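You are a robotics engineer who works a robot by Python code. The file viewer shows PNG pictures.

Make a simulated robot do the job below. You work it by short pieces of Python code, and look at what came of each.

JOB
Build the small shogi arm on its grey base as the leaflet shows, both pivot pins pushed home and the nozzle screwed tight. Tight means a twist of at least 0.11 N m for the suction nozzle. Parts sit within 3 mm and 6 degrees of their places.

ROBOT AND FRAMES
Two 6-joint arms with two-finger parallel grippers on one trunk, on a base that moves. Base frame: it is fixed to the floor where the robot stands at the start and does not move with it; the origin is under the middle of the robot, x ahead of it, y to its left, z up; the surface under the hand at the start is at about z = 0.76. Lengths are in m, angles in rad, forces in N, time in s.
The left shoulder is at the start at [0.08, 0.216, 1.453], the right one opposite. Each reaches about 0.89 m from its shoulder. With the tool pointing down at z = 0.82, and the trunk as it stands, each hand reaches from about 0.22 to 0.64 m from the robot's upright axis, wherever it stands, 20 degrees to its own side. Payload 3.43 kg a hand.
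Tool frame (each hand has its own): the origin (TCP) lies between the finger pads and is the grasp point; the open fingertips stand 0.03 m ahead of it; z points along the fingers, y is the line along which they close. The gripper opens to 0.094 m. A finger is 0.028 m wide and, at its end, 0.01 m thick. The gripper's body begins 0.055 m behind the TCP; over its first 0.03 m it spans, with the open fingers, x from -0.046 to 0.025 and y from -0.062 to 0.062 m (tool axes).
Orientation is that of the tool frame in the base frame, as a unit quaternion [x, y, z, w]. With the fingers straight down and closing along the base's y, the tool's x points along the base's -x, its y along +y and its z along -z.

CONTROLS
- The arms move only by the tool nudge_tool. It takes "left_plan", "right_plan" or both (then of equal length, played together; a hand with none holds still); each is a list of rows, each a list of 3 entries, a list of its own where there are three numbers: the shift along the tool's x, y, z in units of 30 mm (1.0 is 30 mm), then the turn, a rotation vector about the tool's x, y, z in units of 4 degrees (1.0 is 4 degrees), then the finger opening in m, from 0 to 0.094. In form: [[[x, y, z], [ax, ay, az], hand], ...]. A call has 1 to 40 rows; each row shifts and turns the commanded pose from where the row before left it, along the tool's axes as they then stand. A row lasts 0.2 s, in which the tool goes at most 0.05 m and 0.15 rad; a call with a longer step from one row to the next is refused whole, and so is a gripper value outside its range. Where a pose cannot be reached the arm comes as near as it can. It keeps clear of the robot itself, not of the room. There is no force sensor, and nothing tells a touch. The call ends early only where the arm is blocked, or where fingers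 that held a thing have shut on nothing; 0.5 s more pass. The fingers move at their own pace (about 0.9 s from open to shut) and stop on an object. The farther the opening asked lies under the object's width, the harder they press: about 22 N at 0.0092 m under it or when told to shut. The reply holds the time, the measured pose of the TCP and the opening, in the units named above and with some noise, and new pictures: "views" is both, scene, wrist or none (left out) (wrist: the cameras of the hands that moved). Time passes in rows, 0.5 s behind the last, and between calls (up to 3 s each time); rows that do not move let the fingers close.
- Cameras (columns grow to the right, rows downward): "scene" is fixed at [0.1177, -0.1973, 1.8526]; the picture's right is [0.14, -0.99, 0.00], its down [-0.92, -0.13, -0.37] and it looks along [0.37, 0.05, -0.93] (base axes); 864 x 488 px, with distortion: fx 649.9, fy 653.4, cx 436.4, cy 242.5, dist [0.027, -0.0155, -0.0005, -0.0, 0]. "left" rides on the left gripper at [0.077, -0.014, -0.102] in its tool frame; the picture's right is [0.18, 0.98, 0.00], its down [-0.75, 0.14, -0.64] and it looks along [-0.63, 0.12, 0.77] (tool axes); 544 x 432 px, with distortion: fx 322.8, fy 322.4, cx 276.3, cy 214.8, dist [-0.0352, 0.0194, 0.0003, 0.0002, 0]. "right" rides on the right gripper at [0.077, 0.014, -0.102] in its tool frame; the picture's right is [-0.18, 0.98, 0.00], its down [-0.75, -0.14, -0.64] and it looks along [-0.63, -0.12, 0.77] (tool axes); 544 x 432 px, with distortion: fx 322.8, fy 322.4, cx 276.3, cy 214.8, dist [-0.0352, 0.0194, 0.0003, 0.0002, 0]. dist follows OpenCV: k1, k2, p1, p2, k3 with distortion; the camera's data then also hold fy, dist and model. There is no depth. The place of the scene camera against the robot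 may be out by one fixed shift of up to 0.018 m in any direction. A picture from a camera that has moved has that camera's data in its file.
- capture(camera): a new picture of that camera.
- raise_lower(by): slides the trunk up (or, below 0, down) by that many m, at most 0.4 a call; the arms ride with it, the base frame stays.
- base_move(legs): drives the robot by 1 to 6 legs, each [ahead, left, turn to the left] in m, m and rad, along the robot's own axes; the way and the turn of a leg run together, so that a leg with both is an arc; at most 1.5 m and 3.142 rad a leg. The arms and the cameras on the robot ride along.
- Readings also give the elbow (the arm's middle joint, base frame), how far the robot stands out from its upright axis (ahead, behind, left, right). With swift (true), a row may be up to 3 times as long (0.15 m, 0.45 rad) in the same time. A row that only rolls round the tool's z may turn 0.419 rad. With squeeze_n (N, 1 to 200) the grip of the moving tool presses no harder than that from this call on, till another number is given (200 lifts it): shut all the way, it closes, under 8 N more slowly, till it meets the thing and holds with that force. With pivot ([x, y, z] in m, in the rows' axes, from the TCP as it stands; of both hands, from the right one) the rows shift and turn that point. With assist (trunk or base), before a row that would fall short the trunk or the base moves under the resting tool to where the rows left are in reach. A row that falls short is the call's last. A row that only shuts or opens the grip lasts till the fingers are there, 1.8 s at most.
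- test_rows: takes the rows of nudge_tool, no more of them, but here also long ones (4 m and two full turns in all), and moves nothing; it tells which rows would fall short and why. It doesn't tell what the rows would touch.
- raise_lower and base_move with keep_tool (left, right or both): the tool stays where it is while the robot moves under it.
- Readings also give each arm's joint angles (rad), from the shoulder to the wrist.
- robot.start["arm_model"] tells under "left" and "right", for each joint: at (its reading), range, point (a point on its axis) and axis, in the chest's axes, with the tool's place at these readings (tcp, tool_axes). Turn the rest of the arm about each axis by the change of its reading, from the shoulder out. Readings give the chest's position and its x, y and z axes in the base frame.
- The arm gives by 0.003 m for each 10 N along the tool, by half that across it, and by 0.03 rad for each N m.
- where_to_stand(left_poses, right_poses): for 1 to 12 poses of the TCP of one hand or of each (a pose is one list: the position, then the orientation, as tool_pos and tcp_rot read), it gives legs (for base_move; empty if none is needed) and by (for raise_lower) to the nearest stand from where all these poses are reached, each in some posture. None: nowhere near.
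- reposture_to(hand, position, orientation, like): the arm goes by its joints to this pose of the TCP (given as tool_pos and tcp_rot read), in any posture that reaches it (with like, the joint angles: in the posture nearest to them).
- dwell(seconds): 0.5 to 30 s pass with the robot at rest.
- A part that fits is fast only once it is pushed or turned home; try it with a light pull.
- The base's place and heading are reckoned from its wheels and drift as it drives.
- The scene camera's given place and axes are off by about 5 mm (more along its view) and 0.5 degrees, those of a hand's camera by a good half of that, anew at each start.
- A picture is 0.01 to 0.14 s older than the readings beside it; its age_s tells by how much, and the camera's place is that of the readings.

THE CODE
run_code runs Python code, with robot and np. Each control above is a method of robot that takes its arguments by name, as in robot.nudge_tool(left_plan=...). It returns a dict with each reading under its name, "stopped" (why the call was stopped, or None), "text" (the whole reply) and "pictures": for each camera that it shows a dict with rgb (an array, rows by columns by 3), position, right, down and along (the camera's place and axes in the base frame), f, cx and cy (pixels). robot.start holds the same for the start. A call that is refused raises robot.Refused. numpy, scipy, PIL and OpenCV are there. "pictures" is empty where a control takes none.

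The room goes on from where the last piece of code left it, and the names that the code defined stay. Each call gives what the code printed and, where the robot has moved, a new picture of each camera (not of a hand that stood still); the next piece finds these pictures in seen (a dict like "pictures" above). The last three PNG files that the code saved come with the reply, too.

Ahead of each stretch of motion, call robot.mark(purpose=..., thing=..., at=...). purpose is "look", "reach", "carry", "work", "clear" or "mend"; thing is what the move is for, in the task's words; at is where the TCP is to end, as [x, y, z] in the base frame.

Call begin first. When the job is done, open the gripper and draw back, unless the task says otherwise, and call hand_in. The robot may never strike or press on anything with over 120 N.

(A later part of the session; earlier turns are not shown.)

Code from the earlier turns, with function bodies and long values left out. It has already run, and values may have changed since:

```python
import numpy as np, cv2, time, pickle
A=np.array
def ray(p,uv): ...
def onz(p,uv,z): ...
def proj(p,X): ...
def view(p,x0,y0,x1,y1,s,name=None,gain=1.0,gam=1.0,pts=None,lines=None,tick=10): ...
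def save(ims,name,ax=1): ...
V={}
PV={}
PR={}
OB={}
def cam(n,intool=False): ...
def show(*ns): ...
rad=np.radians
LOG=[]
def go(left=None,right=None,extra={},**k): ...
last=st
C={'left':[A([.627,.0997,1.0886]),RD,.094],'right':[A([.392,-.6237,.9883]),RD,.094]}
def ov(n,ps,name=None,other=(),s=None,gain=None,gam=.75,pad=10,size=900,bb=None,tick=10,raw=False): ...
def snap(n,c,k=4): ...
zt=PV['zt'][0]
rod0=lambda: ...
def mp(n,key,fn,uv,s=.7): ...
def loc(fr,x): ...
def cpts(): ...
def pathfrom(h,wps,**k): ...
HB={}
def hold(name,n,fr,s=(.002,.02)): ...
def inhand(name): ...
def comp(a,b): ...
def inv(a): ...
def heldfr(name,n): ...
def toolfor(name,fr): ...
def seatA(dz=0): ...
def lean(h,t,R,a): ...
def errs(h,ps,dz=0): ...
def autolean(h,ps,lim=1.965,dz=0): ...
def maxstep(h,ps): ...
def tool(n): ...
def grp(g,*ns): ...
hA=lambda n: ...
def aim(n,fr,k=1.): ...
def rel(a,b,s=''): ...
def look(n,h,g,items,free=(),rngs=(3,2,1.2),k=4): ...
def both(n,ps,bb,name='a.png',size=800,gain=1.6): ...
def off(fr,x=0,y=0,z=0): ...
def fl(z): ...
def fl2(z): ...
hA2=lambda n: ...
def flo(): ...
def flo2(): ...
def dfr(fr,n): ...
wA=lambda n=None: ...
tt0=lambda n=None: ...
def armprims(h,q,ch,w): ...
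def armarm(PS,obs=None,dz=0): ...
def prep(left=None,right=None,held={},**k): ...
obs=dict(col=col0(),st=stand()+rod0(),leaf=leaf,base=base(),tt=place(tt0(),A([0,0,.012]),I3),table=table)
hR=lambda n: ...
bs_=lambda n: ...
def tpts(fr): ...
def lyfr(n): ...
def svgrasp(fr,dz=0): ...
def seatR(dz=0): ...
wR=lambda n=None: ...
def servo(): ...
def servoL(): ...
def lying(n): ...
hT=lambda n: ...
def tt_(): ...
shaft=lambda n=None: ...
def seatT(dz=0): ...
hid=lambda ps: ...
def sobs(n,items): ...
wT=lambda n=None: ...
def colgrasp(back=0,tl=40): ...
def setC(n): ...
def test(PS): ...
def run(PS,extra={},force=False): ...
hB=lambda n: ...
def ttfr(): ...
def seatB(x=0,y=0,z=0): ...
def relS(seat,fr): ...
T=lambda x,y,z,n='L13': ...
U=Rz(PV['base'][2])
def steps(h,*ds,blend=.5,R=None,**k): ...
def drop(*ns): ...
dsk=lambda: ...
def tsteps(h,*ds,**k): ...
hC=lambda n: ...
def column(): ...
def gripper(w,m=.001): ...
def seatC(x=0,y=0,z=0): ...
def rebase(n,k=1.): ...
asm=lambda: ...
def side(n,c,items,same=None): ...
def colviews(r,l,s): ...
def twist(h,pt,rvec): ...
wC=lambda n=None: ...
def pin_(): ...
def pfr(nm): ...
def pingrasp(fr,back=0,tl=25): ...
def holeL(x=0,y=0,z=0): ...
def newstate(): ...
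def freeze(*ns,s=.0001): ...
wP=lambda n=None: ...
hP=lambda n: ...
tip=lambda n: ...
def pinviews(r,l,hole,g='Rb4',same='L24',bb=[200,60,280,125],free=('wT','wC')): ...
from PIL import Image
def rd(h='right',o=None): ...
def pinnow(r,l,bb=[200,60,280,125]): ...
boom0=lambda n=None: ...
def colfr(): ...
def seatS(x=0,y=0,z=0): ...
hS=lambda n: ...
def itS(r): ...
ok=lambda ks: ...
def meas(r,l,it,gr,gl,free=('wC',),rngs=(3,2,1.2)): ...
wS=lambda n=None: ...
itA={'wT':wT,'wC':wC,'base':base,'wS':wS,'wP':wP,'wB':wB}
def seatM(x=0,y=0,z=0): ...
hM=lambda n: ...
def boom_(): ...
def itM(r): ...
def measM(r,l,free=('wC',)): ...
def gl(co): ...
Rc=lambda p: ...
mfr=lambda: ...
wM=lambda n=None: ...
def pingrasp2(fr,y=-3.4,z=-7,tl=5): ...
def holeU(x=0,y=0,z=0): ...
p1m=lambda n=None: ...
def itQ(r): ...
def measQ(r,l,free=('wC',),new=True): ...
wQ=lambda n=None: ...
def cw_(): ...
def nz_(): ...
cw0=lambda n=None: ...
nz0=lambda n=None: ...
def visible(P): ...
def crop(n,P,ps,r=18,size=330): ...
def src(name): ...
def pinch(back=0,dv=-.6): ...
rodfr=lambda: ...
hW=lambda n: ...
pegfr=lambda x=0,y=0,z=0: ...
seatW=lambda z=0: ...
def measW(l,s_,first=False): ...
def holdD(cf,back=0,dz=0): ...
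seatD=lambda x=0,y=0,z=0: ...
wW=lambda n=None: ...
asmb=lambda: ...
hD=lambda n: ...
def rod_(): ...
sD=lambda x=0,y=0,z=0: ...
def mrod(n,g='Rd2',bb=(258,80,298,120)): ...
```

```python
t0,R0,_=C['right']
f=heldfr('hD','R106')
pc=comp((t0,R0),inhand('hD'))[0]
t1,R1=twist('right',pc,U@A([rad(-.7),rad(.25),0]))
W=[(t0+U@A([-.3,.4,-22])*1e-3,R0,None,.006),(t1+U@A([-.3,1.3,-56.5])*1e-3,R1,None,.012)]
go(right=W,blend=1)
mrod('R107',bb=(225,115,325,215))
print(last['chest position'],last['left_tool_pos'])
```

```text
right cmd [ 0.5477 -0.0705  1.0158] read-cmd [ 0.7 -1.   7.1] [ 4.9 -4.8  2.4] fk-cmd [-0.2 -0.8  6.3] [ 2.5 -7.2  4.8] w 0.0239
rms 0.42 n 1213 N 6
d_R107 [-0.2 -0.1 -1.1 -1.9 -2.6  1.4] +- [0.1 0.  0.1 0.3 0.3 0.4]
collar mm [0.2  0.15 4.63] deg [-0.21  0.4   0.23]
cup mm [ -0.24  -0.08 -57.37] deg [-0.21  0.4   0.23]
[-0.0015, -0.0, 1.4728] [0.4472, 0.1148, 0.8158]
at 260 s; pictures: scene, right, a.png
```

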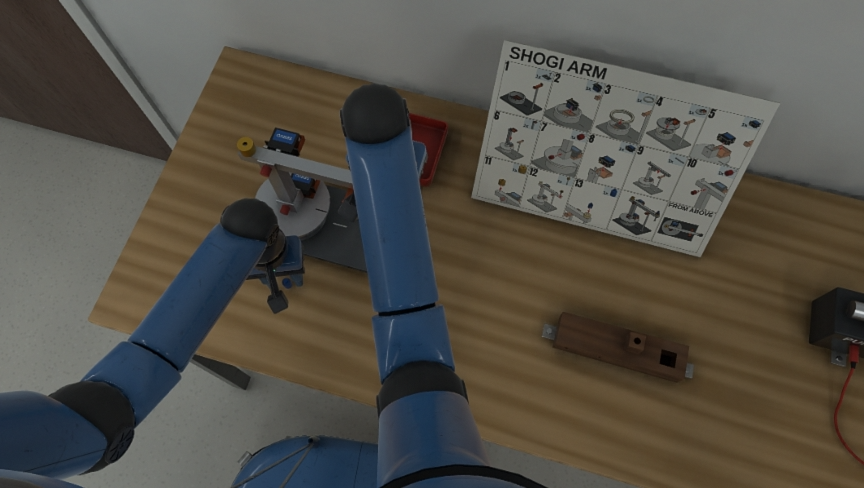

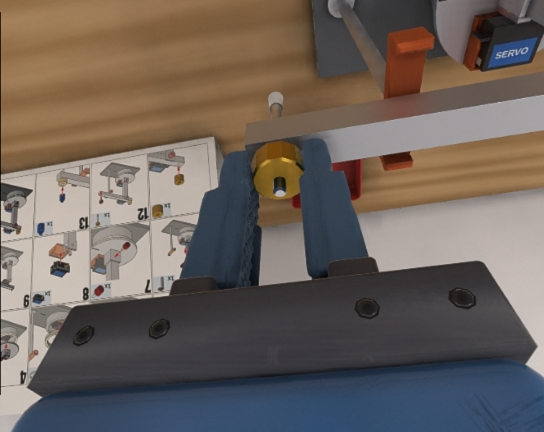

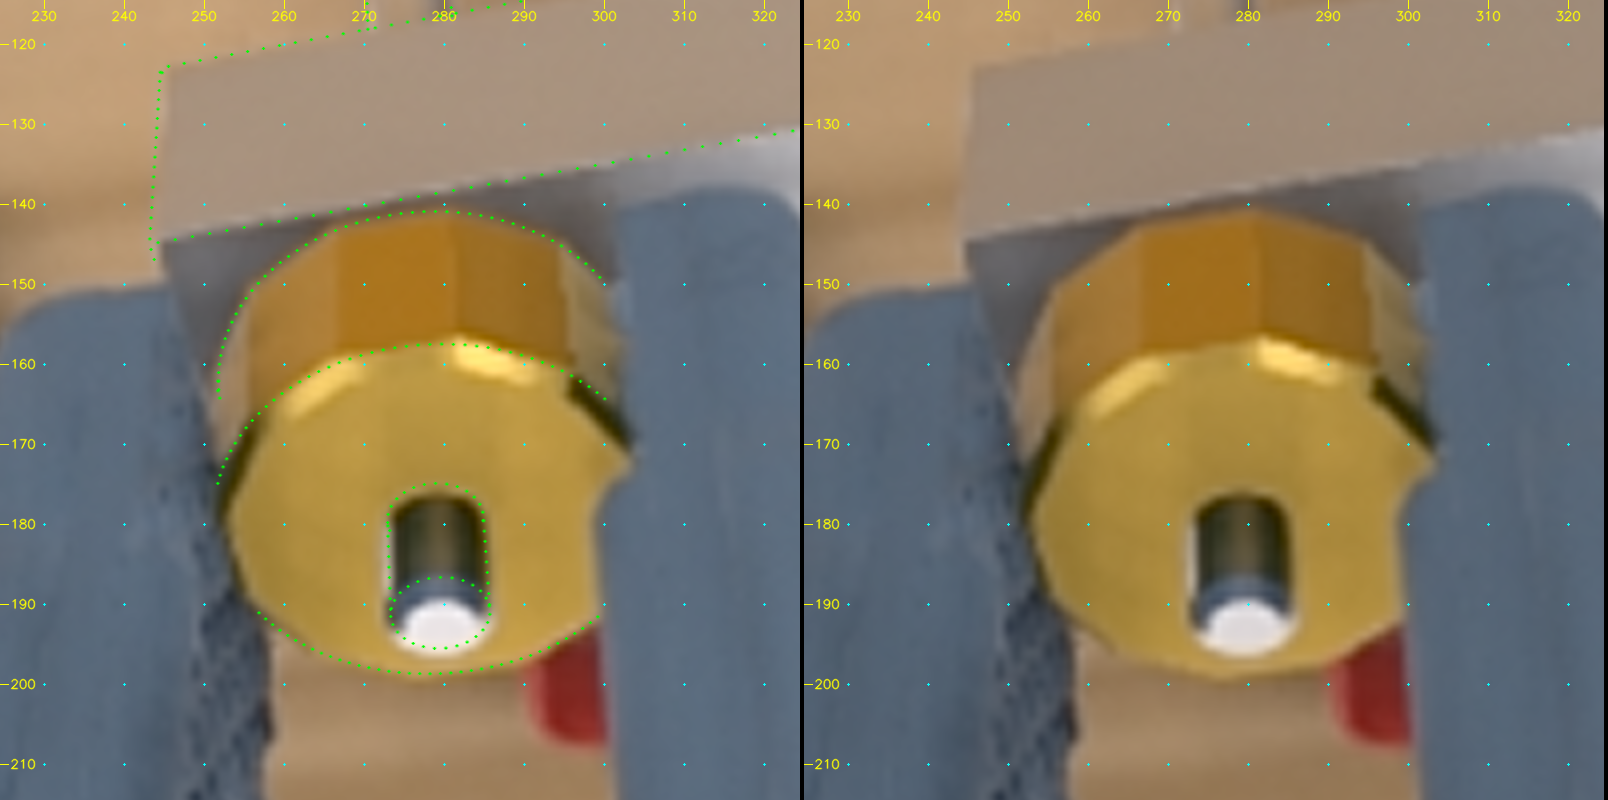

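```python
n='R107'
a=view(cam(n),90,160,180,230,9,None,1.2)
ps=sum([m() for m in itA.values()],[])+hD(n)
b=ov(n,ps,size=630,bb=(250,85,300,135))
save([a[::-1,::-1].copy(),b],'a.png')
save([ov(n,ps,size=1400,bb=(230,0,544,210))],'c.png')
snap('S35','scene',4)
both('S35',sum([m() for m in itA.values()],[]),(225,115,365,255),'b.png',size=900)
for l in LOG[-8:]:
    r=l[0]; print(r['t'],r['right_tool_pos'],np.round(l[1]['right'][0],4),r['chest position'],r['chest axes'][0],r['left_tool_pos'],r['right_joint angles'])
```

```text
249.8 [0.4119, -0.4734, 0.9431] [ 0.4098 -0.4725  0.9391] [0.0001, -0.0005, 1.4724] [1.0, 0.0, -0.0002] [0.4496, 0.1137, 0.816] [0.684, 0.096, 0.0, 1.688, 0.045, -1.637, -0.288]
253.4 [0.5432, -0.0709, 1.0873] [ 0.543  -0.0702  1.0847] [0.0006, -0.0003, 1.4724] [1.0, 0.0, -0.0006] [0.4499, 0.1139, 0.8158] [-0.333, 0.377, 0.0, 1.763, -0.077, -1.997, 0.429]
254.3 [0.5458, -0.0711, 1.0811] [ 0.5469 -0.0702  1.0787] [0.0001, -0.0004, 1.4724] [1.0, 0.0, -0.0002] [0.4496, 0.1138, 0.816] [-0.33, 0.379, 0.0, 1.74, -0.077, -1.976, 0.428]
255.2 [0.5471, -0.0706, 1.0795] [ 0.5485 -0.07    1.0697] [-0.0011, -0.0003, 1.4739] [1.0, -0.0002, 0.001] [0.4467, 0.1136, 0.8173] [-0.333, 0.38, 0.0, 1.724, -0.082, -1.958, 0.429]
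256.3 [0.5477, -0.0698, 1.0796] [ 0.5472 -0.07    1.0767] [-0.0004, -0.0001, 1.4715] [1.0, 0.0002, -0.0003] [0.4482, 0.1136, 0.8146] [-0.333, 0.382, 0.0, 1.73, -0.077, -1.969, 0.429]
256.8 [0.5464, -0.0703, 1.0798] [ 0.5455 -0.0704  1.0773] [-0.0003, -0.0001, 1.4716] [1.0, 0.0, -0.0003] [0.4481, 0.1134, 0.8145] [-0.333, 0.377, 0.0, 1.738, -0.077, -1.97, 0.429]
257.7 [0.547, -0.0707, 1.0756] [ 0.546  -0.0704  1.0723] [-0.0004, -0.0003, 1.4716] [1.0, 0.0, -0.0003] [0.4482, 0.1134, 0.8145] [-0.332, 0.374, 0.0, 1.73, -0.077, -1.96, 0.429]
259.6 [0.5484, -0.0715, 1.0229] [ 0.5477 -0.0705  1.0158] [-0.0015, -0.0, 1.4728] [1.0, -0.0001, 0.0005] [0.4472, 0.1148, 0.8158] [-0.321, 0.332, 0.0, 1.614, -0.056, -1.806, 0.438]
at 260 s; pictures: a.png, c.png, b.png
```

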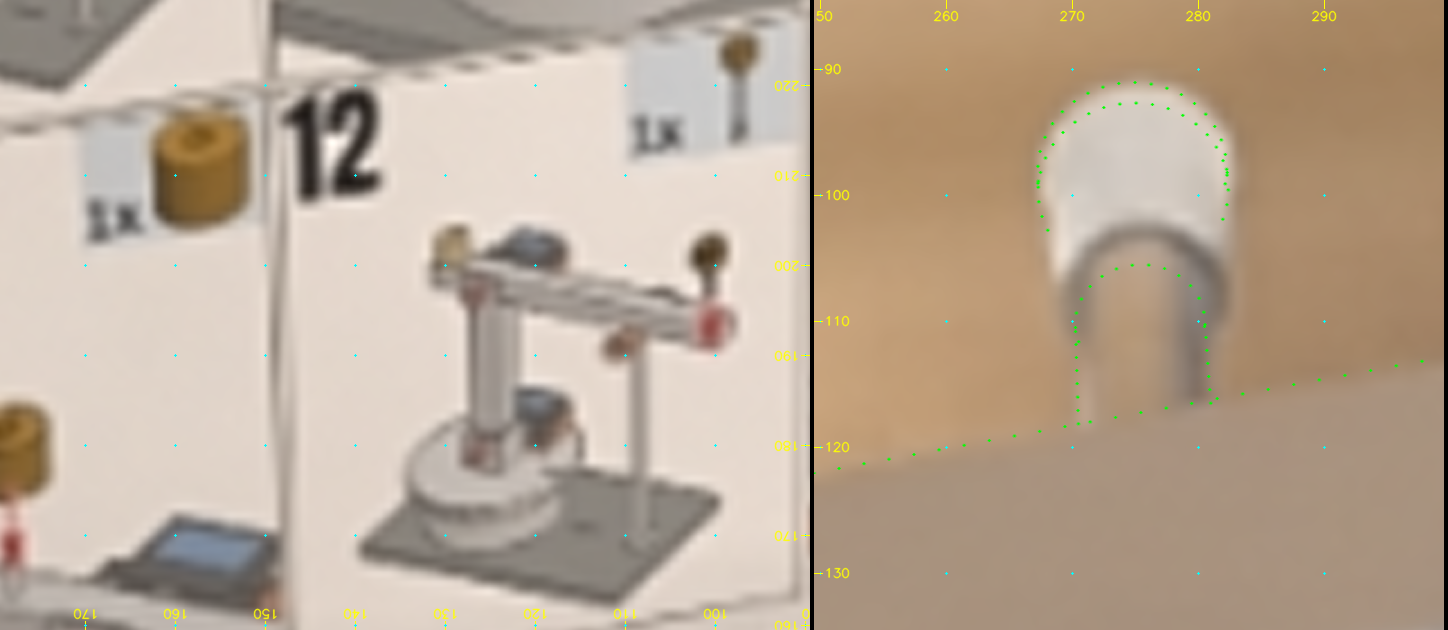

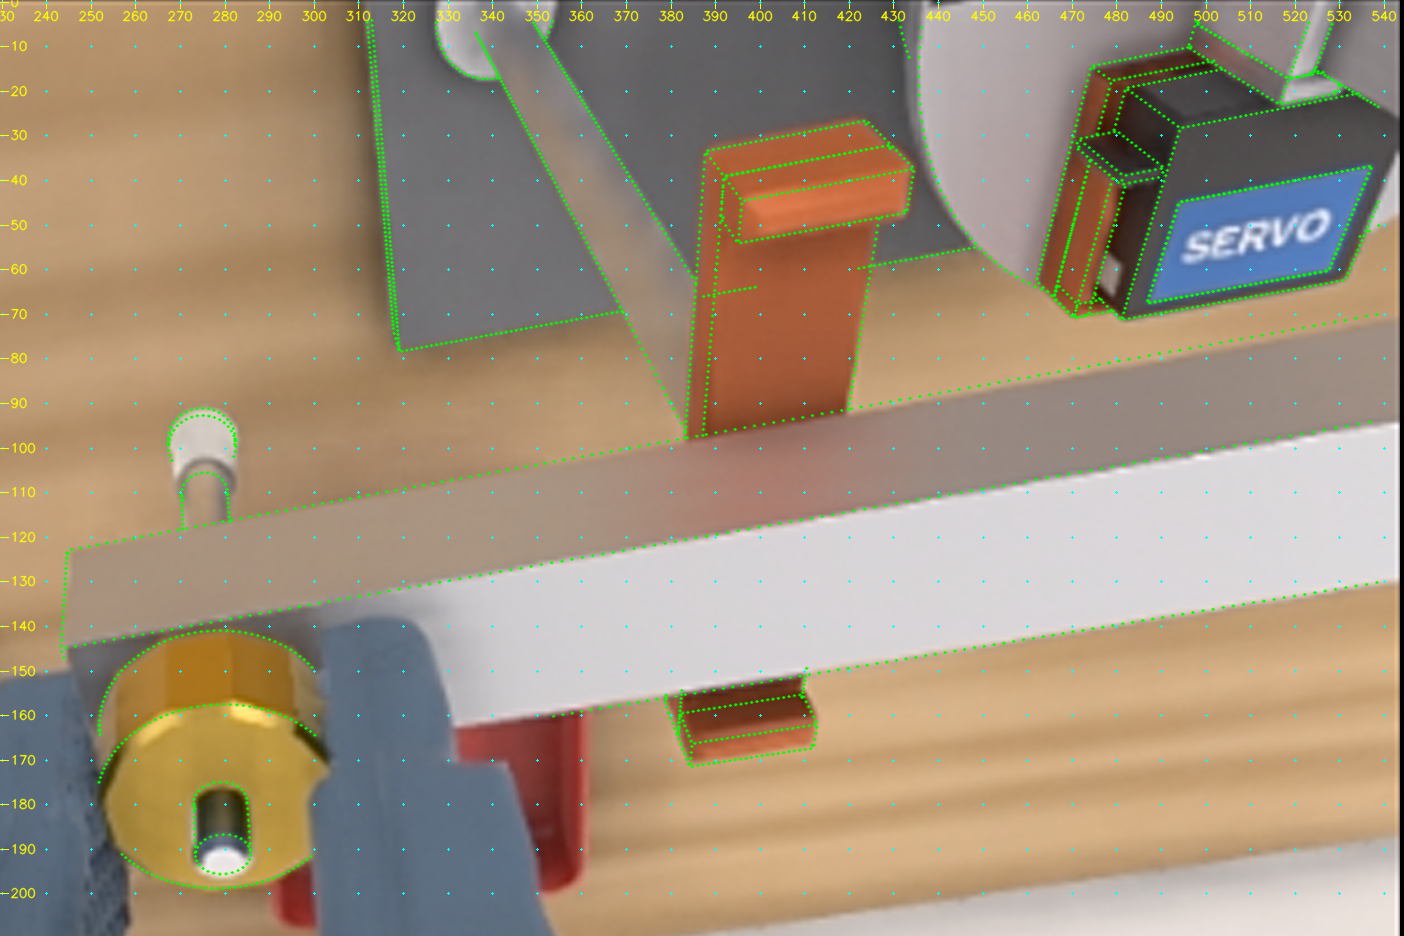

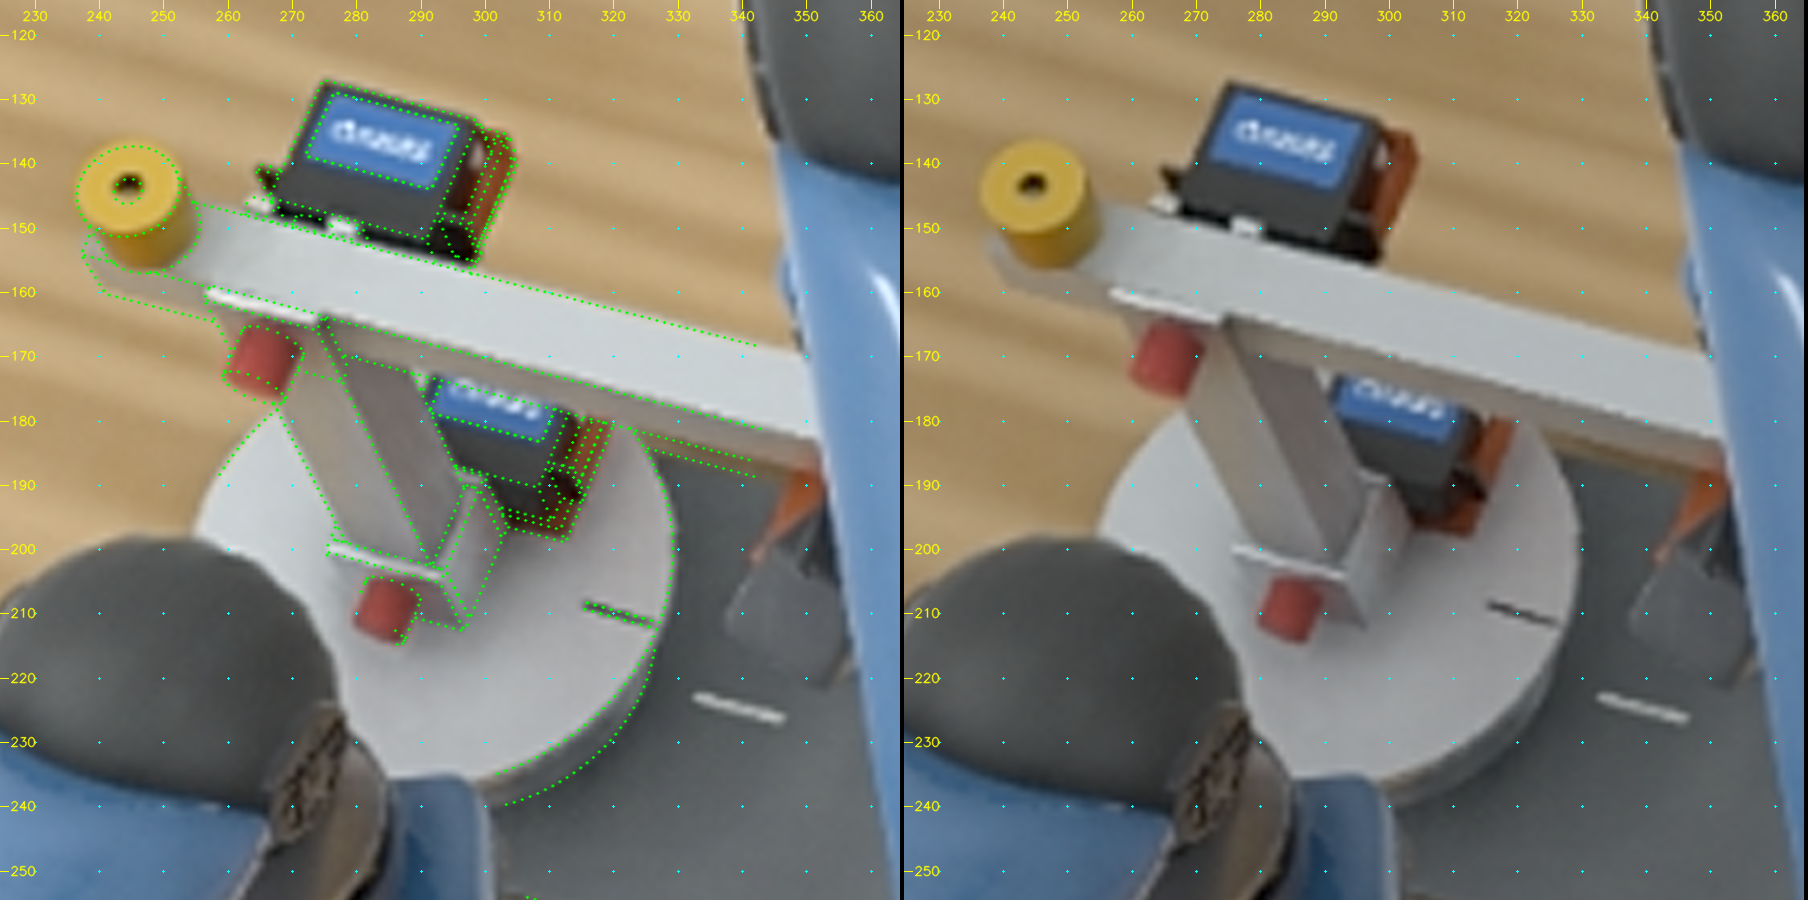

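```python
print(obs['leaf'])
lp=obs['leaf'][0]
c=cam('R107')
def onleaf(c,uv):
    return onz(c,uv,zt)
try:
    P=A([onz(c,A(q),zt) for q in [(98,215),(45,200),(125,190)]]).reshape(-1,3)
except Exception as e:
    print(e, src('onz'))
print(P)
res=[]
for k in V:
    try:
        cc=cam(k);uv=proj(cc,P);H,Wd=cc['rgb'].shape[:2]
        d=(P-cc['position'])@A(cc['along'])
        if (d>0).all() and 5<uv[0,0]<Wd-5 and 5<uv[0,1]<H-5:
            s=np.linalg.norm(proj(cc,P[:1]+[0,.01,0])-uv[:1]);s2=np.linalg.norm(proj(cc,P[:1]+[.01,0,0])-uv[:1]);res.append((round(s,1),round(s2,1),k,uv[0].round()))
    except Exception as e: pass
res.sort(key=lambda x:-x[0]);print(res[:25])
```

```text
[{'k': 'b', 'lo': array([-0.422,  0.   , -0.004]), 'hi': array([0.   , 0.302, 0.002]), 'hole': None, 'R': array([[-0.1398,  0.4951, -0.8575],
       [-0.9902, -0.0699,  0.1211],
       [ 0.    ,  0.866 ,  0.5   ]]), 't': array([ 0.6003, -0.5976,  0.7648]), 'e': True}]
[[ 0.7318 -0.419   0.7611]
 [ 0.6773 -0.4691  0.7611]
 [ 0.7008 -0.3447  0.7611]]
[(np.float64(14.0), np.float64(9.3), 'R1', array([507.,  20.])), (np.float64(9.3), np.float64(3.7), 'R98', array([459., 277.])), (np.float64(9.3), np.float64(3.7), 'R99', array([457., 280.])), (np.float64(8.1), np.float64(4.1), 'R97', array([394., 316.])), (np.float64(8.1), np.float64(4.1), 'R100', array([435., 228.])), (np.float64(7.9), np.float64(2.9), 'R89', array([326., 387.])), (np.float64(7.8), np.float64(2.4), 'R34', array([412., 157.])), (np.float64(7.8), np.float64(2.4), 'R35', array([414., 158.])), (np.float64(7.6), np.float64(3.0), 'R36', array([406., 123.])), (np.float64(7.5), np.float64(3.0), 'R88', array([323., 366.])), (np.float64(7.1), np.float64(1.4), 'R42', array([354., 287.])), (np.float64(7.1), np.float64(1.4), 'R43', array([353.,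 288.])), (np.float64(7.1), np.float64(1.4), 'R44', array([353., 288.])), (np.float64(7.1), np.float64(2.5), 'R71', array([351., 417.])), (np.float64(7.0), np.float64(2.5), 'R33', array([396., 135.])), (np.float64(6.8), np.float64(4.3), 'R0', array([448., 268.])), (np.float64(6.7), np.float64(1.7), 'R41', array([348., 272.])), (np.float64(6.6), np.float64(1.3), 'R45', array([352., 293.])), (np.float64(5.8), np.float64(2.8), 'R32', array([261., 170.])), (np.float64(5.4), np.float64(4.8), 'S0', array([602., 179.])), (np.float64(5.4), np.float64(4.8), 'S1', array([602., 179.])), (np.float64(5.4), np.float64(4.8), 'S2', array([602., 179.])), (np.float64(5.4), np.float64(4.8), 'S3', array([602., 179.])), (np.float64(5.4), np.float64(4.8), 'S4', array([602., 179.])), (np.float64(5.4), np.float64(4.8), 'S5', array([602., 179.]))]
at 260 s; pictures: none, as the robot has not moved
```

```python
def leafpt(c,uv):
    d=np.ravel(ray(c,A(uv,float)));o=c['position'];nrm=lp['R'][:,2];s=((lp['t']-o)@nrm)/(d@nrm);return lp['R'].T@(o+s*d-lp['t'])
c=cam('R107')
print([leafpt(c,q) for q in [(98,215),(45,200),(125,190),(10,200)]])
def rect(n,x0,x1,y0,y1,s=6):
    c=cam(n);xs=np.arange(x0,x1,1/s);ys=np.arange(y1,y0,-1/s);X,Y=np.meshgrid(xs,ys)
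    Pw=lp['t']+np.c_[X.ravel(),Y.ravel(),0*X.ravel()]@lp['R'].T*1e-3
    uv=proj(c,Pw).reshape(*X.shape,2).astype(np.float32)
    return np.clip(cv2.remap(A(c['rgb'],np.float32),uv[...,0],uv[...,1],cv2.INTER_LANCZOS4)*1.35,0,255).astype(np.uint8)
P=lp['t']+A([leafpt(c,(98,215))])@lp['R'].T
res=[]
for k in V:
    try:
        cc=cam(k);uv=proj(cc,P);H,Wd=cc['rgb'].shape[:2]
        d=(P-cc['position'])@A(cc['along'])
        if (d>0).all() and 5<uv[0,0]<Wd-5 and 5<uv[0,1]<H-5:
            s=np.linalg.norm(proj(cc,P[:1]+.01*lp['R'][:,0])-uv[:1]);s2=np.linalg.norm(proj(cc,P[:1]+.01*lp['R'][:,1])-uv[:1]);res.append((float(round(s,1)),float(round(s2,1)),k,uv[0].round()))
    except Exception as e: pass
res.sort(key=lambda x:-x[0]);print(res[:25])
```

```text
[array([-0.263 ,  0.0775,  0.    ]), array([-0.187 ,  0.0462, -0.    ]), array([-0.3003,  0.0505, -0.    ]), array([-0.1346,  0.0382,  0.    ])]
[]
at 260 s; pictures: none, as the robot has not moved
```

```python
P=lp['t']+A([leafpt(c,(98,215))]*2)@lp['R'].T
res=[]
for k in V:
    try:
        cc=cam(k);uv=proj(cc,P);H,Wd=cc['rgb'].shape[:2]
        d=(P-cc['position'])@A(cc['along'])
        if (d>0).all() and 5<uv[0,0]<Wd-5 and 5<uv[0,1]<H-5:
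            s=np.linalg.norm(proj(cc,P+.01*lp['R'][:,0])[0]-uv[0]);s2=np.linalg.norm(proj(cc,P+.01*lp['R'][:,1])[0]-uv[0]);res.append((float(round(s,1)),float(round(s2,1)),k,uv[0].round()))
    except Exception as e: print(e)
res.sort(key=lambda x:-x[0]);print(res[:20])
save([rect(n,-350,-30,10,95,6) for n in ['R107','R106','R99']],'a.png',0)
```

```text
[(19.0, 15.7, 'R21', array([55., 41.])), (15.8, 12.8, 'R20', array([136.,  12.])), (11.4, 10.4, 'R100', array([525., 226.])), (10.9, 11.6, 'R97', array([490., 335.])), (10.2, 11.3, 'R88', array([395., 409.])), (9.4, 8.5, 'R34', array([502., 186.])), (9.4, 8.5, 'R35', array([504., 188.])), (9.2, 8.6, 'R36', array([492., 144.])), (9.1, 8.4, 'R43', array([427., 331.])), (9.0, 8.3, 'R42', array([427., 329.])), (9.0, 8.3, 'R44', array([426., 331.])), (8.5, 7.9, 'R41', array([416., 308.])), (8.3, 7.7, 'R45', array([419., 334.])), (8.2, 7.7, 'R33', array([473., 158.])), (7.3, 7.8, 'R107', array([ 98., 215.])), (7.2, 7.0, 'R32', array([305., 192.])), (6.7, 6.9, 'R103', array([113., 177.])), (6.7, 6.9, 'R106', array([115., 182.])), (6.6, 6.8, 'R101', array([117., 179.])), (6.6, 6.9, 'R102', array([116., 179.]))]
at 260 s; pictures: a.png
```

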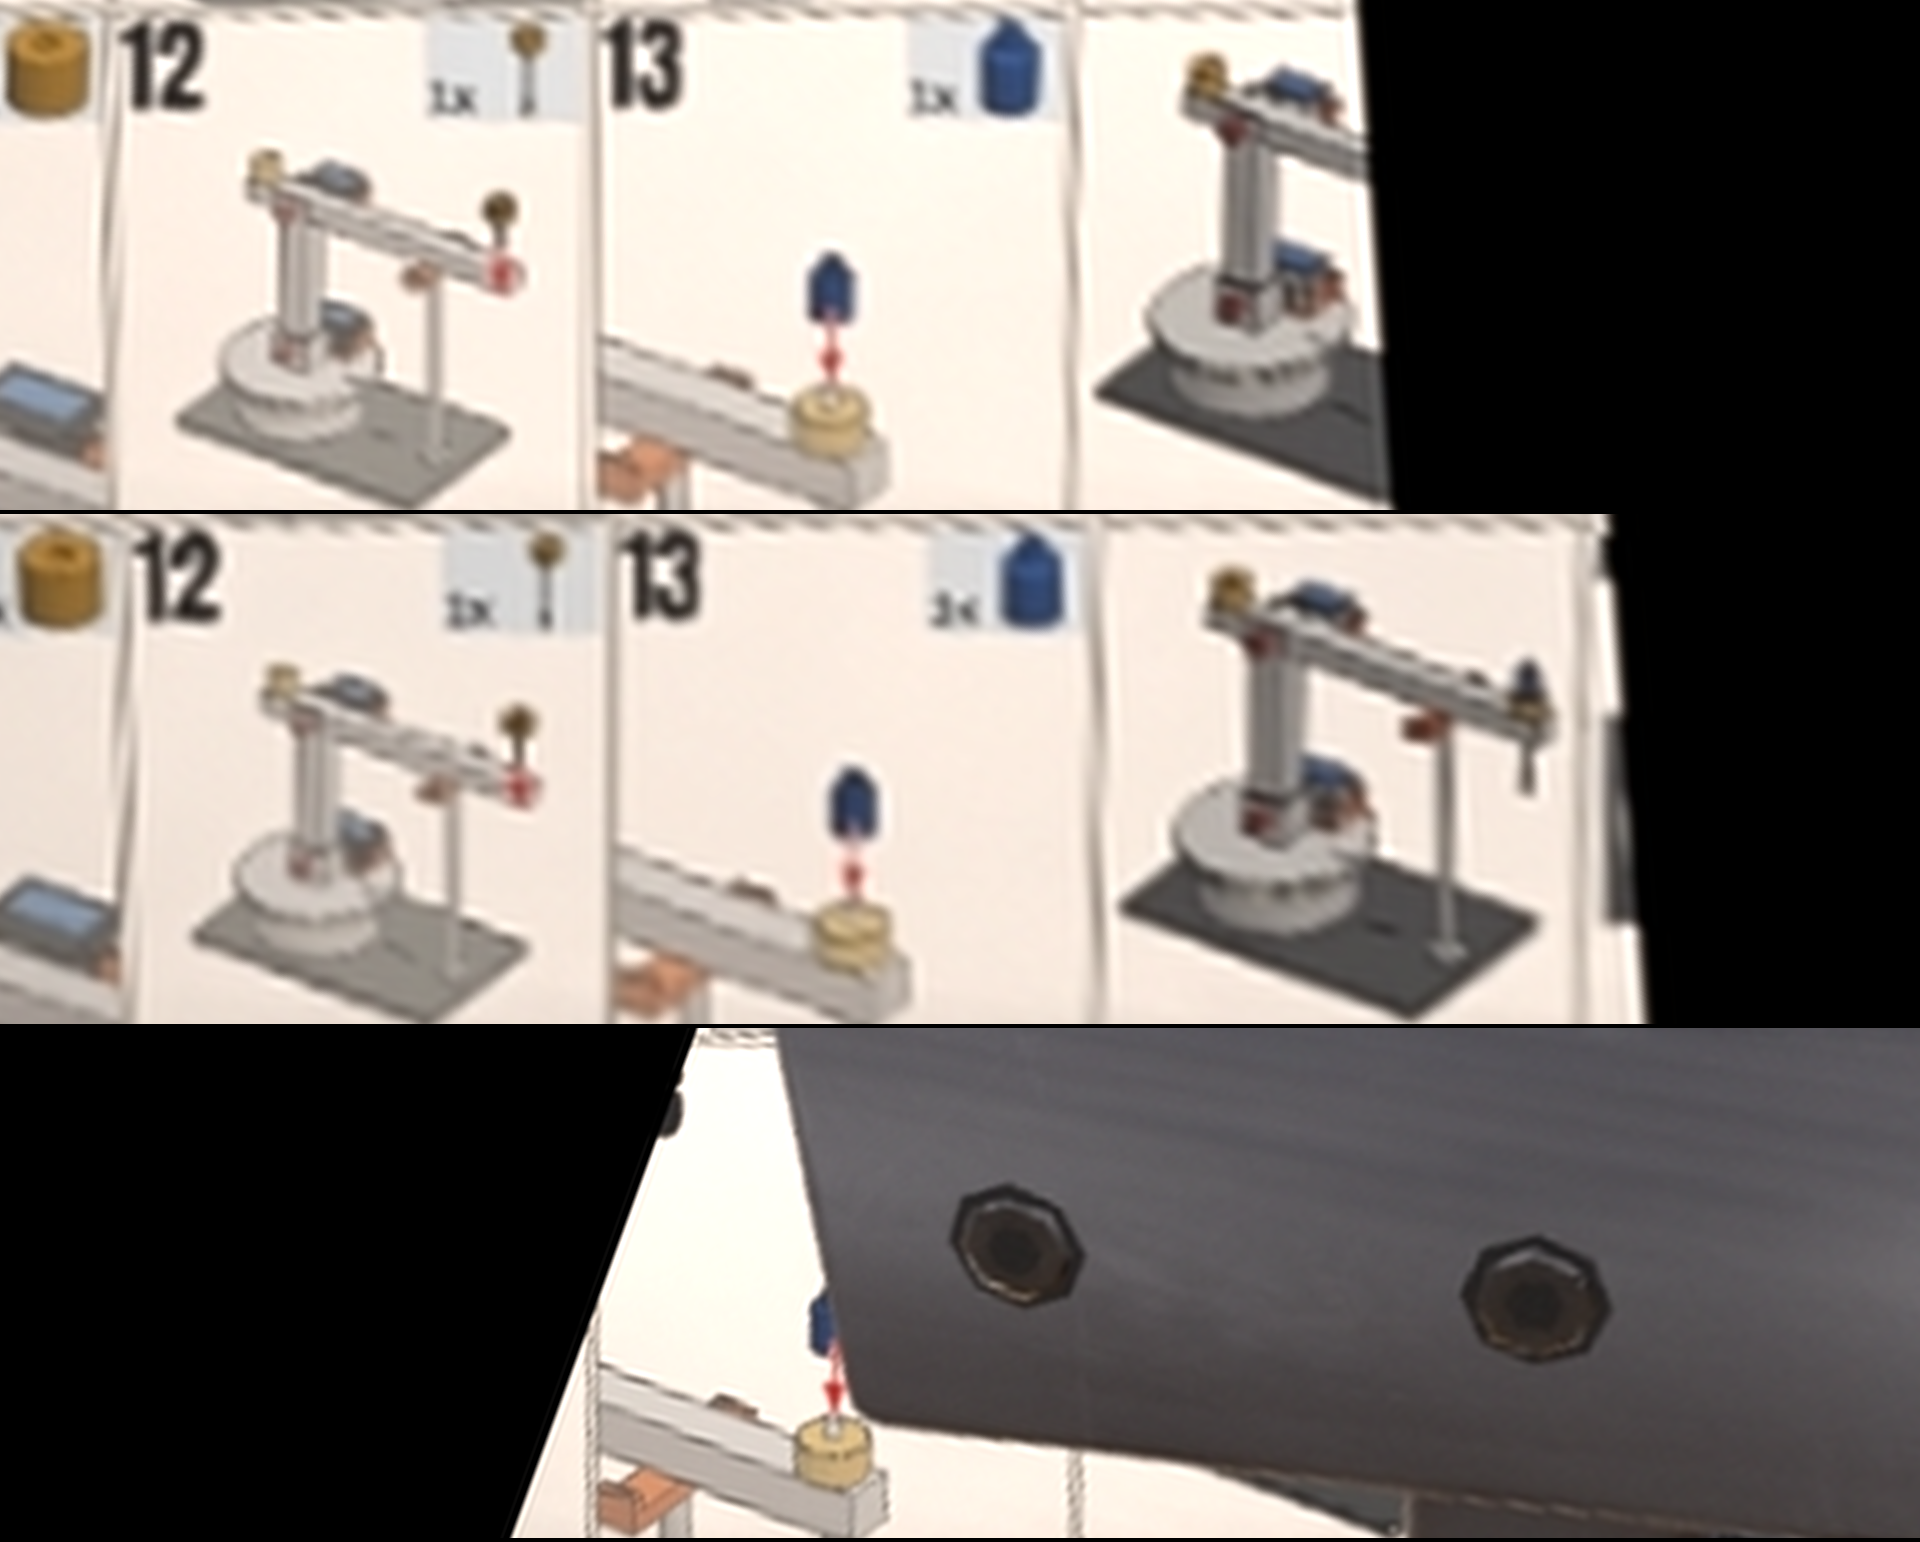

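```python
save([rect(n,-285,-240,35,100,9) for n in ['R21','R20','R100','R97']],'a.png',1)
save([rect(n,-240,-190,0,60,9) for n in ['R21','R20','R99','R98']],'b.png',1)
```

```text
at 260 s; pictures: a.png, b.png
```

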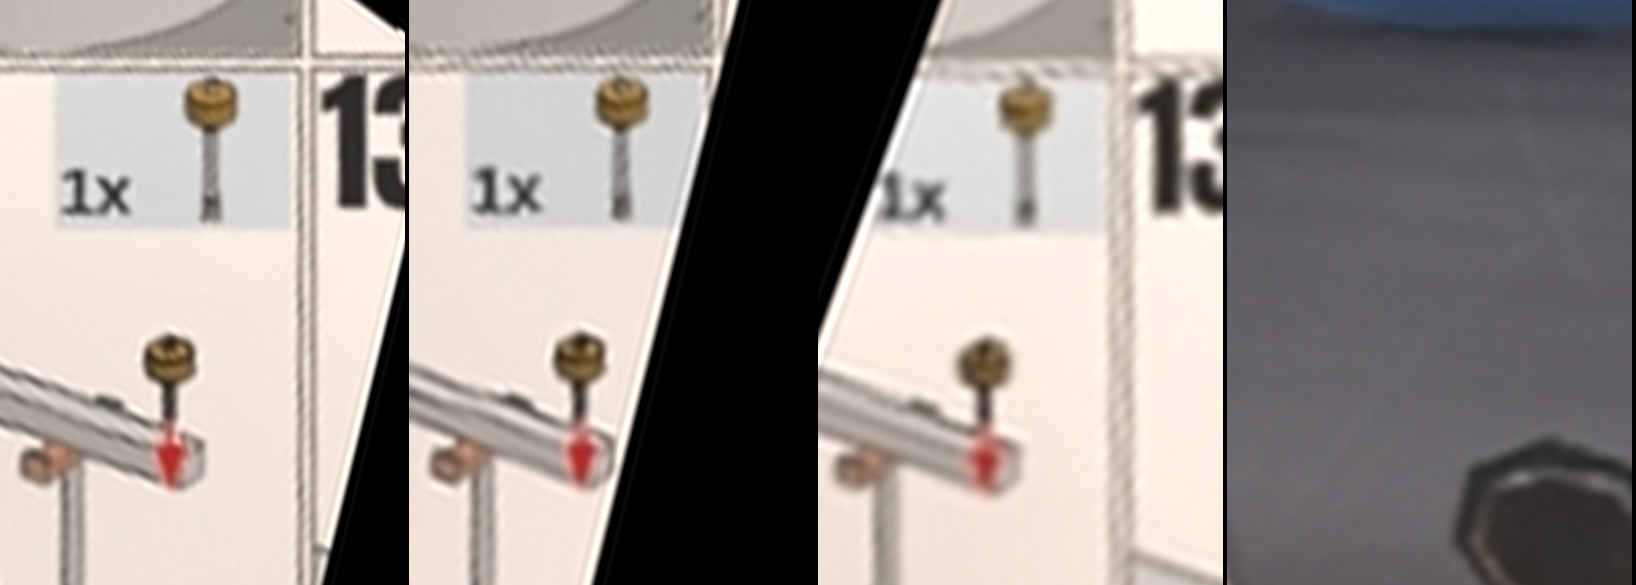

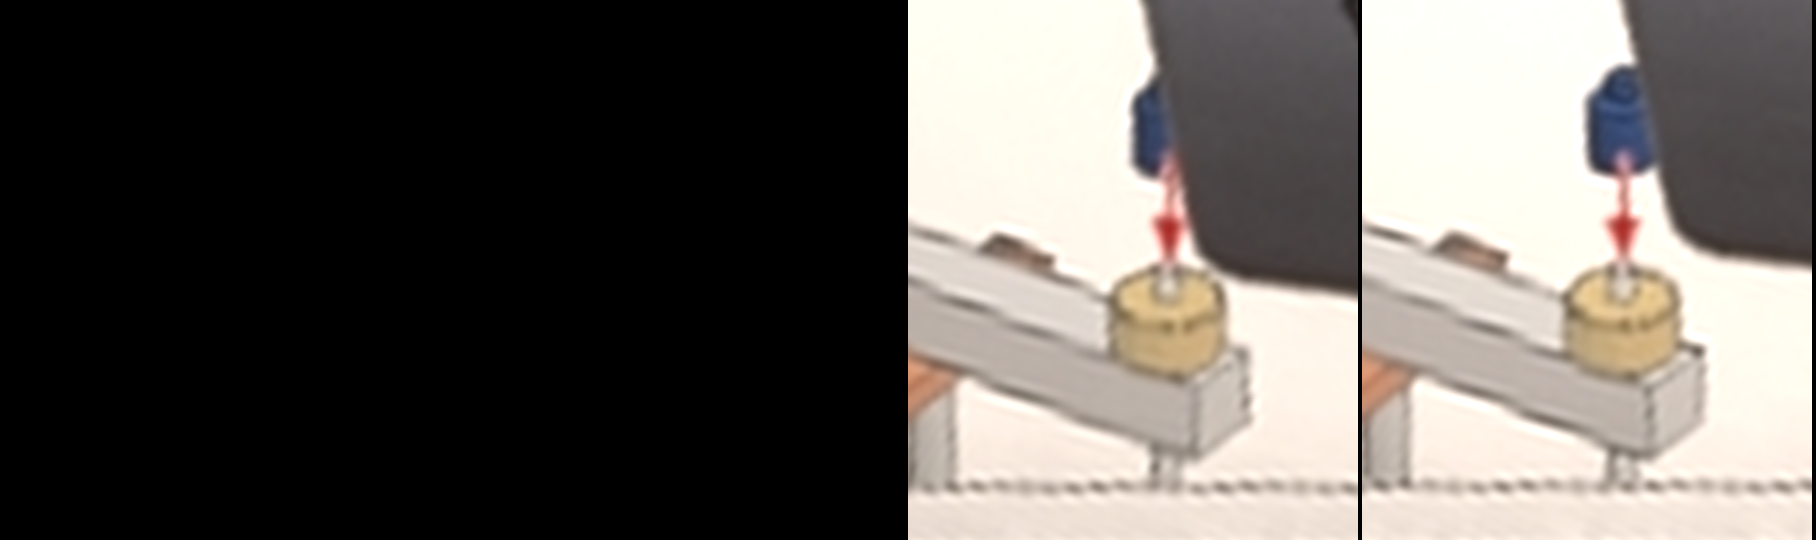

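```python
show('hD','rodm');print(HB['hD'],PR['hD'],PR['rodm'])
print([k for k in PV if 'rod' in k.lower() or k in('st','stand')])
print([k for k in OB if isinstance(k,tuple) and ('rod' in str(k[1]) or k[1]=='hD')])
for n in ['R97','R98','R99','R100']: print(n,tool(n)[0],V[n]['w'],np.round(PV['d_'+n]*1e3,1))
show('g_Rd1')
print(src('rod0'))
```

```text
hD [-0.3  0.3 -0.1 -3.  -2.4 -0. ] +- [0.]
rodm [12.7 12.   2.8 19.7  3.  60. ] +- [0.]
(array([ 0.0007, -0.0004,  0.0366]), array([[ 0.0004, -0.9884, -0.1521],
       [-1.    , -0.0007,  0.0018],
       [-0.0019,  0.1521, -0.9884]])) (array([-0.0003,  0.0003, -0.0001, -0.003 , -0.0024, -0.    ]), array([0.0001, 0.0001, 0.0001, 0.0001, 0.0001, 0.    ])) (array([0.014, 0.009, 0.003, 0.017, 0.004, 0.06 ]), array([0.002, 0.002, 0.002, 0.002, 0.002, 0.002]))
['st', 'rodm', 'rod', 'rodz']
[]
R97 [ 0.4182 -0.4731  0.8924] 0.0443 [ 0.1  0.2 -0.1  0.  -0.2  0.3]
R98 [ 0.4118 -0.4742  0.8669] 0.0397 [ 0.2 -0.8  0.3 -0.3  1.8 -0.2]
R99 [ 0.412  -0.4724  0.8639] 0.0239 [ 0.4 -0.3  0.3  0.4  1.4  0. ]
R100 [ 0.412  -0.4729  0.9434] 0.0239 [ 0.7 -0.7  0.   0.1  1.9  0.3]
g_Rd1 [ 0.3  0.9 -0.2  0.1 -0.6  1.4] +- [0.]
None
at 260 s; pictures: none, as the robot has not moved
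```

```python
show('rod','rodz','st')
f99=heldfr('hD','R99');print(f99)
def tr(ps,fr): 
    out=[]
    for p in ps:
        q=dict(p);q['t']=fr[0]+fr[1]@A(p['t'],float);q['R']=fr[1]@p['R'];out.append(q)
    return out
ps=tr(rod_()[:2],f99)
ims=[]
for n in ['R97','R98','R99']:
    u=proj(cam(n),A([f99[0]+[0,0,.008]]*2))[0]
    ims.append(ov(n,ps,size=640,bb=(u[0]-36,u[1]-36,u[0]+36,u[1]+36)))
save(ims,'a.png')
res=[]
P=A([f99[0]]*2)
for k in V:
    cc=cam(k);uv=proj(cc,P);H,Wd=cc['rgb'].shape[:2];d=(P[0]-cc['position'])
    if d@A(cc['along'])>0 and 5<uv[0,0]<Wd-5 and 5<uv[0,1]<H-5 and k[0]!='S': res.append((round(float(np.linalg.norm(d)),3),k,uv[0].round(),np.round(d/np.linalg.norm(d),2)))
res.sort(key=lambda x:x[0]);print(res)
```

```text
rod [ 416.4 -474.5   -0. ] +- [0.]
rodz [68.7] +- [0.]
st [  428.9  -566.7 -1707.5] +- [0.]
(array([ 0.4168, -0.4743,  0.8276]), array([[-0.3792,  0.9253,  0.0036],
       [-0.9253, -0.3792,  0.0011],
       [ 0.0024, -0.003 ,  1.    ]]))
[(0.158, 'R99', array([278., 163.]), array([ 0.55, -0.32, -0.77])), (0.16, 'R98', array([282., 157.]), array([ 0.54, -0.31, -0.78])), (0.166, 'R34', array([396.,  96.]), array([ 0.88,  0.14, -0.45])), (0.166, 'R35', array([401., 100.]), array([ 0.89,  0.15, -0.44])), (0.183, 'R97', array([275., 135.]), array([ 0.42, -0.14, -0.9 ])), (0.184, 'R43', array([217., 314.]), array([ 0.88, -0.45, -0.15])), (0.185, 'R44', array([218., 315.]), array([ 0.88, -0.45, -0.15])), (0.186, 'R42', array([221., 310.]), array([ 0.88, -0.44, -0.16])), (0.191, 'R89', array([100., 344.]), array([ 0.64, -0.68, -0.36])), (0.192, 'R2', array([58., 27.]), array([-0.46, -0.26, -0.85])), (0.201, 'R88', array([117., 303.]), array([ 0.61, -0.65, -0.45])), (0.202, 'R41', array([223., 268.]), array([ 0.86, -0.41, -0.29])), (0.218, 'R45',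 array([235., 323.]), array([ 0.91, -0.4 , -0.13])), (0.22, 'R33', array([368.,  58.]), array([ 0.83,  0.1 , -0.54])), (0.224, 'R72', array([287., 406.]), array([ 0.94, -0.11, -0.33])), (0.225, 'R100', array([275.,  85.]), array([ 0.38, -0.22, -0.9 ])), (0.233, 'R71', array([285., 363.]), array([ 0.9 , -0.11, -0.43])), (0.296, 'R32', array([ 64., 125.]), array([ 0.56, -0.68, -0.48])), (0.31, 'R0', array([471.,  80.]), array([ 0.34,  0.43, -0.83])), (0.702, 'R87', array([291., 381.]), array([-0.26, -0.88, -0.38])), (0.704, 'R86', array([291., 380.]), array([-0.26, -0.88, -0.39])), (0.706, 'R85', array([292., 375.]), array([-0.26, -0.88, -0.4 ])), (0.71, 'R84', array([292., 370.]), array([-0.26, -0.88, -0.41])), (0.712, 'R82', array([290., 369.]), array([-0.26, -0.87, -0.41])), (0.712, 'R83', array([291., 369.]), array([-0.26, -0.87, -0.41])), (0.714, 'R81', array([288., 366.]), array([-0.26, -0.87, -0.42])), (0.781, 'L68', array([209., 184.]), array([-0.23, -0.95, -0.22])), (0.781, 'L69', array([209., 183.]), array([-0.23, -0.95, -0.23])), (0.781, 'L70', array([209., 183.]), array([-0.23, -0.95, -0.23])), (0.786, 'L76', array([184., 386.]), array([-0.21, -0.91, -0.37])), (0.79, 'L74', array([185., 382.]), array([-0.21, -0.9 , -0.39])), (0.79, 'L75', array([185., 381.]), array([-0.21, -0.9 , -0.38])), (0.791, 'L73', array([184., 379.]), array([-0.21, -0.9 , -0.39])), (0.811, 'L67', array([213., 171.]), array([-0.23, -0.94, -0.25])), (0.823, 'L6', array([ 76., 416.]), array([-0.37, -0.89, -0.28])), (0.87, 'L19', array([120., 187.]), array([-0.1 , -0.98, -0.17])), (0.87, 'L20', array([119., 187.]), array([-0.1 , -0.98, -0.17])), (0.87, 'L21', array([119., 187.]), array([-0.1 , -0.98, -0.17])), (0.87, 'L22', array([120., 187.]), array([-0.1 , -0.98, -0.17])), (0.87, 'L23', array([119.,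 187.]), array([-0.1 , -0.98, -0.17])), (0.87, 'L24', array([120., 187.]), array([-0.1 , -0.98, -0.17])), (0.87, 'L25', array([119., 187.]), array([-0.1 , -0.98, -0.17])), (0.87, 'L26', array([119., 187.]), array([-0.1 , -0.98, -0.17])), (0.87, 'L27', array([120., 187.]), array([-0.1 , -0.98, -0.17])), (0.87, 'L29', array([120., 187.]), array([-0.1 , -0.98, -0.17])), (0.87, 'L30', array([120., 187.]), array([-0.1 , -0.98, -0.17])), (0.87, 'L31', array([119., 187.]), array([-0.1 , -0.98, -0.17])), (0.87, 'L32', array([119., 187.]), array([-0.1 , -0.98, -0.17])), (0.87, 'L35', array([119., 187.]), array([-0.1 , -0.98, -0.17])), (0.87, 'L36', array([119., 187.]), array([-0.1 , -0.98, -0.17])), (0.87, 'L37', array([119., 187.]), array([-0.1 , -0.98, -0.17])), (0.87, 'L38', array([119., 187.]), array([-0.1 , -0.98, -0.17])), (0.87, 'L39', array([119., 187.]), array([-0.1 , -0.98, -0.17])), (0.87, 'L40', array([119., 187.]), array([-0.1 , -0.98, -0.17])), (0.87, 'L41', array([120., 187.]), array([-0.1 , -0.98, -0.17])), (0.87, 'L42', array([119., 187.]), array([-0.1 , -0.98, -0.17])), (0.87, 'L43', array([119., 187.]), array([-0.1 , -0.98, -0.17])), (0.87, 'L44', array([119., 187.]), array([-0.1 , -0.98, -0.17])), (0.87, 'L45', array([120., 187.]), array([-0.09, -0.98, -0.17])), (0.87, 'L46', array([119., 187.]), array([-0.1 , -0.98, -0.17])), (0.871, 'L28', array([120., 187.]), array([-0.1 , -0.98, -0.17])), (0.871, 'L33', array([119., 187.]), array([-0.1 , -0.98, -0.17])), (0.871, 'L34', array([120., 187.]), array([-0.1 , -0.98, -0.17])), (0.882, 'L47', array([124., 163.]), array([-0.1 , -0.97, -0.23])), (0.882, 'L48', array([124., 163.]), array([-0.1 , -0.97, -0.23])), (0.882, 'L49', array([124., 163.]), array([-0.1 , -0.97, -0.23])), (0.882, 'L50', array([124., 163.]), array([-0.09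, -0.97, -0.23])), (0.882, 'L51', array([124., 163.]), array([-0.1 , -0.97, -0.23])), (0.882, 'L52', array([124., 163.]), array([-0.1 , -0.97, -0.23])), (0.882, 'L53', array([124., 163.]), array([-0.1 , -0.97, -0.23])), (0.882, 'L54', array([125., 163.]), array([-0.1 , -0.97, -0.23])), (0.882, 'L55', array([124., 163.]), array([-0.1 , -0.97, -0.23])), (0.882, 'L56', array([124., 163.]), array([-0.1 , -0.97, -0.23])), (0.882, 'L57', array([124., 163.]), array([-0.1 , -0.97, -0.23])), (0.882, 'L58', array([124., 163.]), array([-0.09, -0.97, -0.23])), (0.882, 'L62', array([124., 163.]), array([-0.09, -0.97, -0.23])), (0.882, 'L63', array([124., 163.]), array([-0.1 , -0.97, -0.23])), (0.882, 'L64', array([124., 163.]), array([-0.1 , -0.97, -0.23])), (0.882, 'L65', array([125., 163.]), array([-0.09, -0.97, -0.23])), (0.882, 'L66', array([125., 163.]), array([-0.1 , -0.97, -0.23])), (0.883, 'L59', array([124., 163.]), array([-0.09, -0.97, -0.23])), (0.883, 'L60', array([124., 163.]), array([-0.1 , -0.97, -0.23])), (0.883, 'L61', array([124., 163.]), array([-0.09, -0.97, -0.23])), (1.002, 'L1', array([148., 402.]), array([-0.22, -0.92, -0.32]))]
at 260 s; pictures: a.png
```

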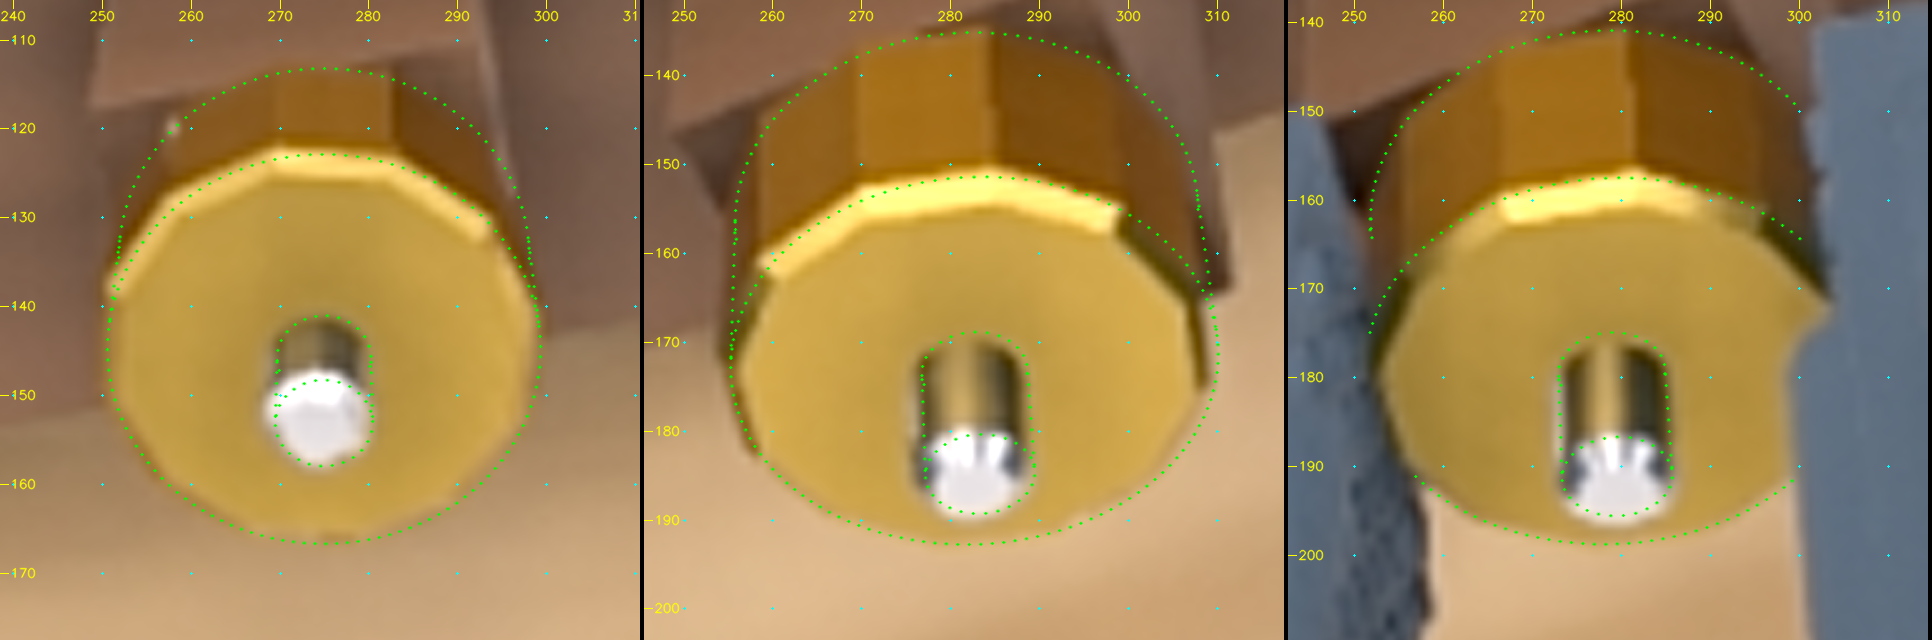

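```python
ims=[]
for n in ['R43','R42','R45','R34','R41','R71']:
    u=proj(cam(n),A([f99[0]+[0,0,.006]]*2))[0]
    ims.append(ov(n,ps,size=640,bb=(u[0]-36,u[1]-36,u[0]+36,u[1]+36),gain=1.5))
Image.fromarray(np.vstack([np.hstack(ims[:3]),np.hstack(ims[3:])])).save('a.png')
```

```text
at 260 s; pictures: a.png
```

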